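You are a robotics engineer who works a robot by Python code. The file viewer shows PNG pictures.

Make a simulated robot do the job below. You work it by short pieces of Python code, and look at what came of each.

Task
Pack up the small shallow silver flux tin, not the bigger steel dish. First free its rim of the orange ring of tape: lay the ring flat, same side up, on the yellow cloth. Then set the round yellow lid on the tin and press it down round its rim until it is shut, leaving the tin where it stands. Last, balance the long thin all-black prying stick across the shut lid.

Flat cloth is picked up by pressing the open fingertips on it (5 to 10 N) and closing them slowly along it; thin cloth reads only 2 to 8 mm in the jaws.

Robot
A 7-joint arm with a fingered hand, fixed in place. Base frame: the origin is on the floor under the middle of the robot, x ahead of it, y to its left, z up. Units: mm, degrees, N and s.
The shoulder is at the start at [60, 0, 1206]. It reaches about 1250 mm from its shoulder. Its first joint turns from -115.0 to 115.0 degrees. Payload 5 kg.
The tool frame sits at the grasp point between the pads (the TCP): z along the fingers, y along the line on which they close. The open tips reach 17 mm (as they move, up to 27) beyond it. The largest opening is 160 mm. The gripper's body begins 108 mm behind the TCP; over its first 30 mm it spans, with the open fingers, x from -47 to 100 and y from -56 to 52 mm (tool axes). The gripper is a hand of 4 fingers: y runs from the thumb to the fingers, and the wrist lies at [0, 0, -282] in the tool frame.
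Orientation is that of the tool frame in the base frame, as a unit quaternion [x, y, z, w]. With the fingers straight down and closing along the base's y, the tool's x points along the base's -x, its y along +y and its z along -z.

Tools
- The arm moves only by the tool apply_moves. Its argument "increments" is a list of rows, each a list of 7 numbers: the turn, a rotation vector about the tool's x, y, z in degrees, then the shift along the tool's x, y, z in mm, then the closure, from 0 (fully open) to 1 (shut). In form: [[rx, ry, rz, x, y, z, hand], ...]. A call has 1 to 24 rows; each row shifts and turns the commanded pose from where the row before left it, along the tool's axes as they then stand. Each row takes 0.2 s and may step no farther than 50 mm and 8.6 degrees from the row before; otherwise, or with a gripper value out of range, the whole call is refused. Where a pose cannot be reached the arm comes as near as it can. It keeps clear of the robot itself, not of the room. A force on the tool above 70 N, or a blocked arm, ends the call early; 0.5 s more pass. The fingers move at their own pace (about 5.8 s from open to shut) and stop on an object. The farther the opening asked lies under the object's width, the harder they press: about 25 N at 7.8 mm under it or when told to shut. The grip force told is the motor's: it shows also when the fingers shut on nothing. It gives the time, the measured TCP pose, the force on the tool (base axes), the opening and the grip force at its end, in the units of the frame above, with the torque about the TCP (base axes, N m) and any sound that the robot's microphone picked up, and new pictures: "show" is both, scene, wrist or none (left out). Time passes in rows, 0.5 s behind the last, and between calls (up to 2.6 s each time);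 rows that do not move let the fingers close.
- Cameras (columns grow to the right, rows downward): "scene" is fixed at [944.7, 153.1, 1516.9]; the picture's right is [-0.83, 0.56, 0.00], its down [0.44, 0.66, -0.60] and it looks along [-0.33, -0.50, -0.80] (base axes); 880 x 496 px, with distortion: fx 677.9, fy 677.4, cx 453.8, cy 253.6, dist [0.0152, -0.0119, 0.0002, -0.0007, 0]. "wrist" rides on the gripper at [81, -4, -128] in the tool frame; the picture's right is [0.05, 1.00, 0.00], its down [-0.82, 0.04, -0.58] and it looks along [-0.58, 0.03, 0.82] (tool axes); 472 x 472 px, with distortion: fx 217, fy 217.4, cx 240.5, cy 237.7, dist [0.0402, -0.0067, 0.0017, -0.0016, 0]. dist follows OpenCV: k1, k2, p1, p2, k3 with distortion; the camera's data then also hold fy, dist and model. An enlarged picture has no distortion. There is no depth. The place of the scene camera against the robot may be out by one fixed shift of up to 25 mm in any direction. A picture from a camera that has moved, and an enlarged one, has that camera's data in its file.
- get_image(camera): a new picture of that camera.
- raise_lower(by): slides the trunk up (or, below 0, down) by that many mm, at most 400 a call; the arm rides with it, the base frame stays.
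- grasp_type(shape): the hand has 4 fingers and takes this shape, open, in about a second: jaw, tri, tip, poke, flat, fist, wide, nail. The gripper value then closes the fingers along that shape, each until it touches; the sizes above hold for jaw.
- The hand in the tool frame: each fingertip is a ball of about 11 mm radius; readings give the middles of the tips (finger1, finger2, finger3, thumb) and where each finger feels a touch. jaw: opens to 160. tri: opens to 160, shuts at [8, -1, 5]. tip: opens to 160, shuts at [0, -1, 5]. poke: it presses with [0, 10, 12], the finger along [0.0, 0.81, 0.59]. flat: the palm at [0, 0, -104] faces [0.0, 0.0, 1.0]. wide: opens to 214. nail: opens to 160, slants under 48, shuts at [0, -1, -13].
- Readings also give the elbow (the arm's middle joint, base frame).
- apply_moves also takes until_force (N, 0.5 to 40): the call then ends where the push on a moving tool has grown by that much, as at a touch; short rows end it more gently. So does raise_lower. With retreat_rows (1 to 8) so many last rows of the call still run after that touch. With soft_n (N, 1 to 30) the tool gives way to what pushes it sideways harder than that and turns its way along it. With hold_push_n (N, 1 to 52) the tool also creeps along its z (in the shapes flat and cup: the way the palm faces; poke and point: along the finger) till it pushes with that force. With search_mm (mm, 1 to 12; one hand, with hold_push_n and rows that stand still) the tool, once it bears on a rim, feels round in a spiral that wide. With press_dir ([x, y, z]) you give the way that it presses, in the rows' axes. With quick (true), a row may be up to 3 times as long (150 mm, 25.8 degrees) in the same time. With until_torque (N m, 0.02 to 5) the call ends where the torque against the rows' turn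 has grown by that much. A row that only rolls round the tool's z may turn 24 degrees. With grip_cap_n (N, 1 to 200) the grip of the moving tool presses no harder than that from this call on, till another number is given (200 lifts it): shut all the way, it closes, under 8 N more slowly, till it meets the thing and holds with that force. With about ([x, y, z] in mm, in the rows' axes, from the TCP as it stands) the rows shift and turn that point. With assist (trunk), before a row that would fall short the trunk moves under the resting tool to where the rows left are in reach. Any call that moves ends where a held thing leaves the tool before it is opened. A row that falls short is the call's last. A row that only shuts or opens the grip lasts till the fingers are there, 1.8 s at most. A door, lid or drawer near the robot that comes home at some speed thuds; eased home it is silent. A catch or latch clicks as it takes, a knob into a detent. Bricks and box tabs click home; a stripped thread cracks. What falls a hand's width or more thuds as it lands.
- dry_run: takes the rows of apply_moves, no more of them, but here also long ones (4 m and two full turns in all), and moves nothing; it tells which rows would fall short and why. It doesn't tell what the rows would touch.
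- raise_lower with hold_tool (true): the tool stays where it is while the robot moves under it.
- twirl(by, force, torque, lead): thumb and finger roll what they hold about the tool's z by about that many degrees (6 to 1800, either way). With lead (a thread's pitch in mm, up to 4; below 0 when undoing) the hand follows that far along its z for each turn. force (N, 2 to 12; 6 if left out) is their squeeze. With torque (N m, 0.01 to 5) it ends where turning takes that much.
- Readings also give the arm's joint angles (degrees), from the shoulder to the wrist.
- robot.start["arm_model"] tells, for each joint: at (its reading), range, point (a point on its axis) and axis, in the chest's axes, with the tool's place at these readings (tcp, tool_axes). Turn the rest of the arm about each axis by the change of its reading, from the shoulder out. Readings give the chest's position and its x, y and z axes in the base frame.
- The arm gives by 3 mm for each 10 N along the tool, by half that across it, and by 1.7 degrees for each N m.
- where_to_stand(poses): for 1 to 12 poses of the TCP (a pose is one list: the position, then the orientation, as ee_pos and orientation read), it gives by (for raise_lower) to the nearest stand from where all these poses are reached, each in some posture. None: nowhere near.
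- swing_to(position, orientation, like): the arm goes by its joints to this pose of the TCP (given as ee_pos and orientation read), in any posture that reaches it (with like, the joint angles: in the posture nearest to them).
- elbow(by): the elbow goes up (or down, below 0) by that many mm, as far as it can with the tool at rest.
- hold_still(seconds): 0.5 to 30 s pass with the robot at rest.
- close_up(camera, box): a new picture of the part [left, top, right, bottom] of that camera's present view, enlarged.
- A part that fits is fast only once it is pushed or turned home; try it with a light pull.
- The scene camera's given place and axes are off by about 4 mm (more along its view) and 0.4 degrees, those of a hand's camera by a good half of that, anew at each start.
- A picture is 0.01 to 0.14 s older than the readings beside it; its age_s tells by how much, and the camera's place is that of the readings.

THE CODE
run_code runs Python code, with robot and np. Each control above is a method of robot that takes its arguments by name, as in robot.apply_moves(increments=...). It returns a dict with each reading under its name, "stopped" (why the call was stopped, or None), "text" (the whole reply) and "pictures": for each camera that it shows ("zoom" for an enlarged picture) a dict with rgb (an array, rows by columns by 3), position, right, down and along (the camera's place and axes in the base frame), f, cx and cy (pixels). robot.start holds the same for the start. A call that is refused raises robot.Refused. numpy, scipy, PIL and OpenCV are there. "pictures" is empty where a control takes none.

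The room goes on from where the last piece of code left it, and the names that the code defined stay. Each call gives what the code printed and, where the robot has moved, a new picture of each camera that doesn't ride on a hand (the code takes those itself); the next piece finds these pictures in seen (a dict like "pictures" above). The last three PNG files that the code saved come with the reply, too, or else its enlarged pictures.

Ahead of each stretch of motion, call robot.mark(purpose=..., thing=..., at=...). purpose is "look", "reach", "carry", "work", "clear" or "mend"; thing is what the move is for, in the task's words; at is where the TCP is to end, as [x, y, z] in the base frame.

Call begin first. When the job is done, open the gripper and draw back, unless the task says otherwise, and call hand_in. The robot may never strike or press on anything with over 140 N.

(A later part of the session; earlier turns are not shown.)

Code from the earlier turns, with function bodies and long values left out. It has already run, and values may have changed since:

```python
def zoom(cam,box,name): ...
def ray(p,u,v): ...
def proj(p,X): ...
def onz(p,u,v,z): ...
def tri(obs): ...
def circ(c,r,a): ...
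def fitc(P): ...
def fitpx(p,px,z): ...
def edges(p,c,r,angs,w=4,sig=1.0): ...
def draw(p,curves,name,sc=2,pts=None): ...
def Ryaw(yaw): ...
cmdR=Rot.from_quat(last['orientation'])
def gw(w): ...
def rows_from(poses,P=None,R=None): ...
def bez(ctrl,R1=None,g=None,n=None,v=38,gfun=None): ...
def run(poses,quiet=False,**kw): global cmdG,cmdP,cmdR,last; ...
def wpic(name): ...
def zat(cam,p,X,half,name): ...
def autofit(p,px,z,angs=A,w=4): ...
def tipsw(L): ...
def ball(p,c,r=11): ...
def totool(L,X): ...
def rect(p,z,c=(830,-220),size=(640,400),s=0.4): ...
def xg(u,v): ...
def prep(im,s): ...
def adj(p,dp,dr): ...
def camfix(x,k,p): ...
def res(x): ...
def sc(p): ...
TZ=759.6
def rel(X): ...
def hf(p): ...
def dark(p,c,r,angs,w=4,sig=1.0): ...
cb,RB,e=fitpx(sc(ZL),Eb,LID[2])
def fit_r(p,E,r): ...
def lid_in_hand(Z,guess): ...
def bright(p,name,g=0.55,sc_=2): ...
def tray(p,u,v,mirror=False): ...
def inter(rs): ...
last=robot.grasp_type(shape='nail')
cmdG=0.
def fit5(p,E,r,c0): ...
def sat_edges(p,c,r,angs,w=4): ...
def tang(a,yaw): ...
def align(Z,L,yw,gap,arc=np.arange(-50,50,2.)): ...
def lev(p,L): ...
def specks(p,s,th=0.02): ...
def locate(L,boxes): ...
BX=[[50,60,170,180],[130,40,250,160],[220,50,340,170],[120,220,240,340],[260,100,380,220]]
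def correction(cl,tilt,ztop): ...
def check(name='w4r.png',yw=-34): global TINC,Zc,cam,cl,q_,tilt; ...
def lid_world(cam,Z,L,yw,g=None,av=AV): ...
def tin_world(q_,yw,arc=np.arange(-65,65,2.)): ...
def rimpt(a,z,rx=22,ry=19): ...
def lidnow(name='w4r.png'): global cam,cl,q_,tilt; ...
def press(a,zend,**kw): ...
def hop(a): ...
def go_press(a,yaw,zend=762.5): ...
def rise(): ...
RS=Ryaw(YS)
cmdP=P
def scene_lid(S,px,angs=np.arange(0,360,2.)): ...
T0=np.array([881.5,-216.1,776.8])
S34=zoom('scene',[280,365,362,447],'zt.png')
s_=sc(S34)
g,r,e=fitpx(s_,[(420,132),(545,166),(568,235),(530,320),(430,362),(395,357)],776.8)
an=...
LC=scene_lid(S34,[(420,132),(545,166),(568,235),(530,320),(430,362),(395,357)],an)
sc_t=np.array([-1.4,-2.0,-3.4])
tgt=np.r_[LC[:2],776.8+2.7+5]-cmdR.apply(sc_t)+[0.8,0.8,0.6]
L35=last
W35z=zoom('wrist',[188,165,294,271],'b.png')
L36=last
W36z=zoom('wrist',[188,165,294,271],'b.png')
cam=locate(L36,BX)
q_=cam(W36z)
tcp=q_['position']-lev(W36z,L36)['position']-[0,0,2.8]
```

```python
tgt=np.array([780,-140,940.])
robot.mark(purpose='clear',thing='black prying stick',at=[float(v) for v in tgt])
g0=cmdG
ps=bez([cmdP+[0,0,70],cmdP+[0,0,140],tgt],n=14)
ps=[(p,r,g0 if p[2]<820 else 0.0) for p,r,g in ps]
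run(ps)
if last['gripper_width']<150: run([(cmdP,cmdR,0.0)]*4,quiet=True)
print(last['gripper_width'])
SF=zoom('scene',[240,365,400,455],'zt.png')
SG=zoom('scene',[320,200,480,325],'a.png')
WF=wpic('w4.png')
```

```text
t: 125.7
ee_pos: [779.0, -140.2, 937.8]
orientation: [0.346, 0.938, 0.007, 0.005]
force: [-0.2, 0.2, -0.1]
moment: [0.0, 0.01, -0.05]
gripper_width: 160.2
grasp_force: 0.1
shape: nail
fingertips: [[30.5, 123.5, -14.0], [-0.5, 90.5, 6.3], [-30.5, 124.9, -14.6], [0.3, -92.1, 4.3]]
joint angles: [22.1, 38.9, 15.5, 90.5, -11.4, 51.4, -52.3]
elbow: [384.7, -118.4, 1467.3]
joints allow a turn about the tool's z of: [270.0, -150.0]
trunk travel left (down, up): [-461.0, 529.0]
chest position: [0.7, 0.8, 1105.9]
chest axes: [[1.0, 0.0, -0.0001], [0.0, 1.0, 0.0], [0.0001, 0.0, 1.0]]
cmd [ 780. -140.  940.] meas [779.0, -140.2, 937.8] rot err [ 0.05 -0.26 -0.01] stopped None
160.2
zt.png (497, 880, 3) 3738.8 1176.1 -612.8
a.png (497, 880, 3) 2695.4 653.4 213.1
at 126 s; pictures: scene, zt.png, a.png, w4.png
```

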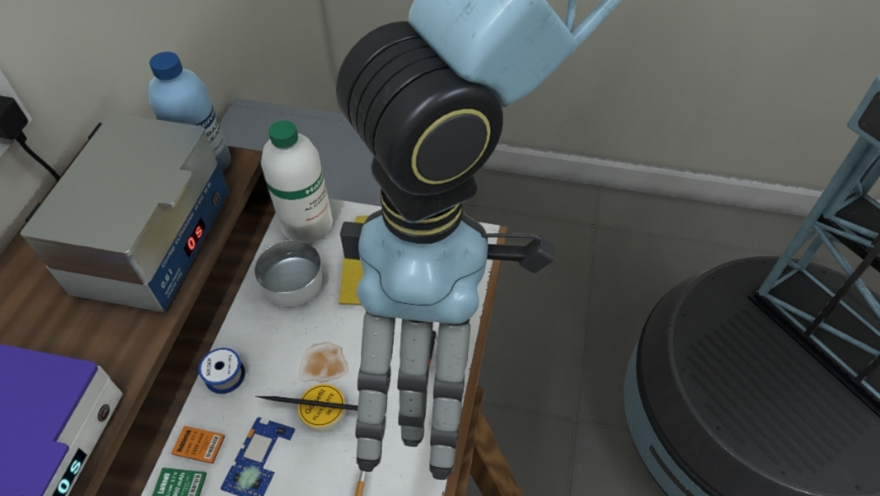

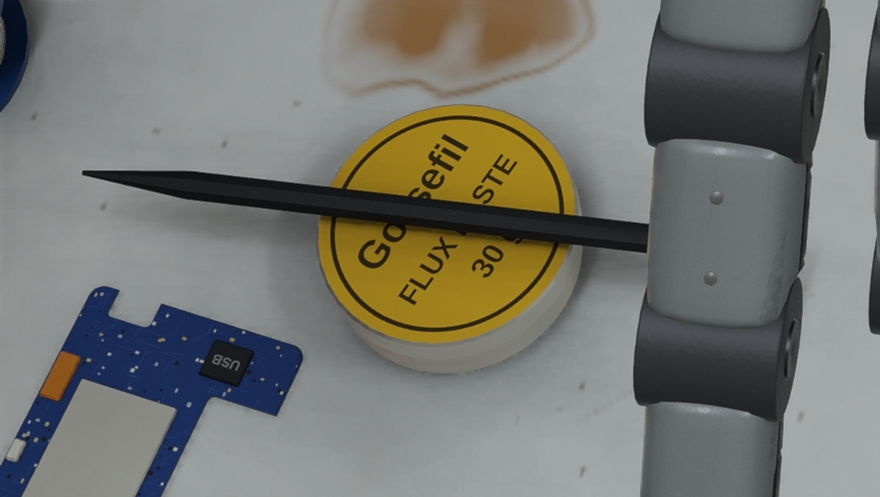

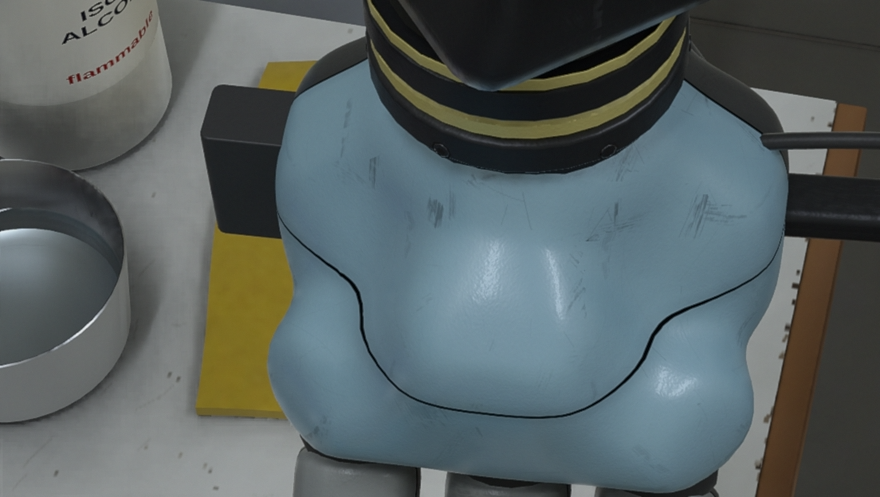

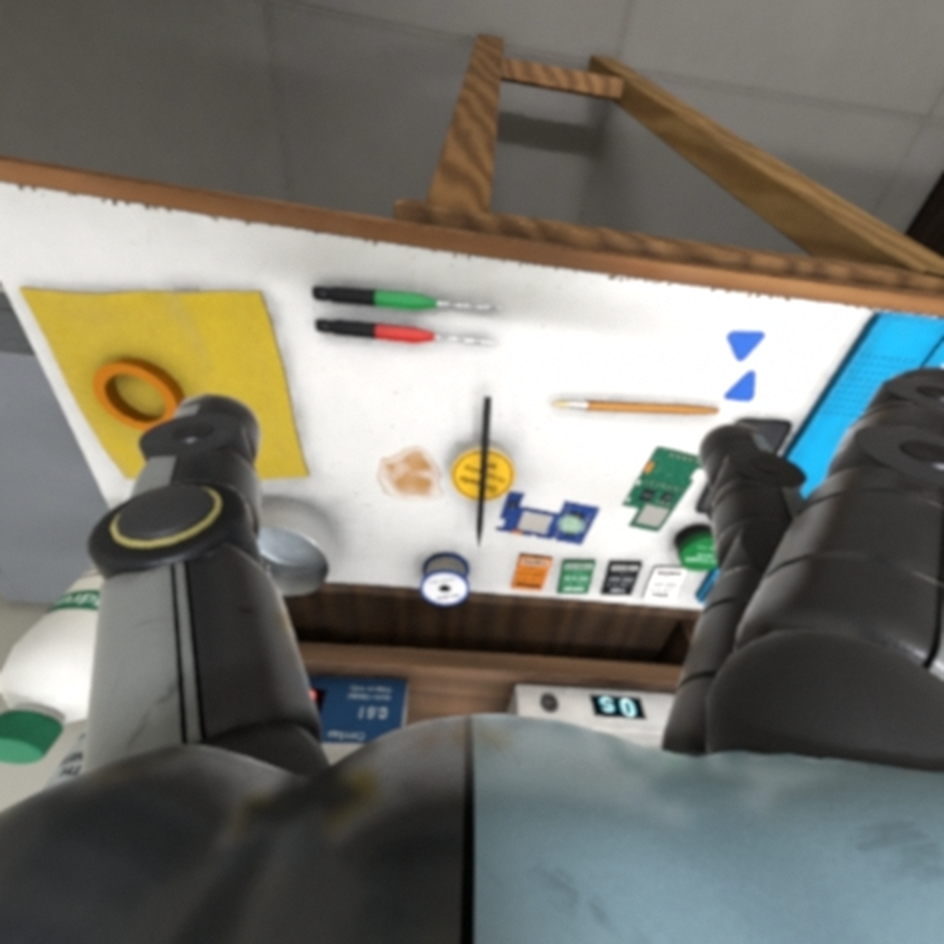

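```python
s_=sc(SF)
an=np.array([a for a in np.arange(0,360,2.) if (lambda uv: abs(uv[1]-(172+(uv[0]-83)*0.117))>28)(proj(s_,circ(LC,RB,[a]))[0])])
g=scene_lid(SF,[(350,170),(460,117),(563,200),(520,295),(430,330),(335,260)],an)
E=edges(s_,np.r_[g[:2],TZ],26.1,np.arange(20,130,2.),4);print('base',fitpx(s_,E,TZ),'from start',g-T0)
WZ=zoom('wrist',[192,188,292,288],'a.png');WR=zoom('wrist',[5,120,165,280],'b.png')
tip=onz(s_,83,173,779.5);mid=onz(s_,646,238,779.5);u=(mid-tip)/np.linalg.norm(mid-tip)
print('lid centre along the stick from its tip',(g-tip)@u,'across',np.cross(u,g-tip)[2])
```

```text
lid at 17.2: [ 881.52 -215.53  776.8 ] 23.783843159214562 0.015428772883587422 free fit (array([ 881.52, -215.56,  776.74]), array([-0.19,  0.07]), np.float64(0.004005810710907554))
base (array([ 881.54, -215.62,  759.6 ]), np.float64(26.08000581784059), np.float64(0.034101899570094164)) from start [0.02 0.57 0.  ]
a.png (472, 472, 3) 1026.2 228.6 234.8
b.png (472, 472, 3) 649.3 685.5 346.8
lid centre along the stick from its tip 77.71121099224412 across -0.22091543115684686
at 126 s; pictures: a.png, b.png
```

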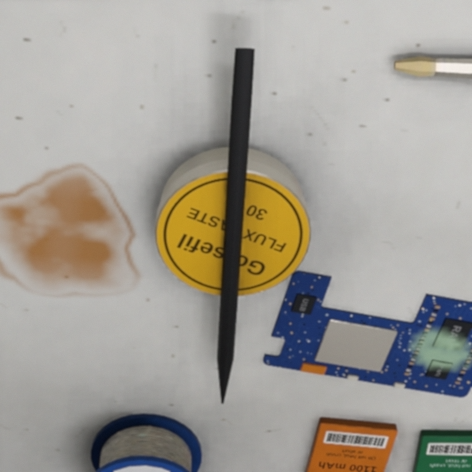

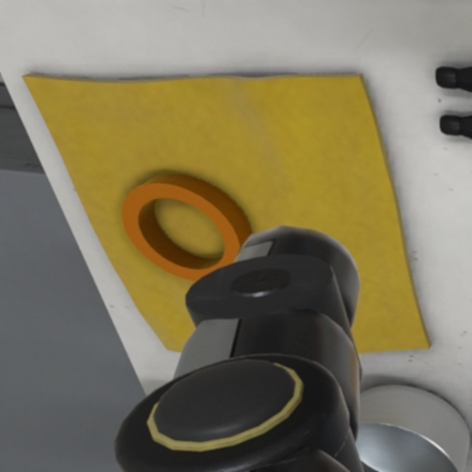

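Request:
hand_in()

```text
Handed in.
```

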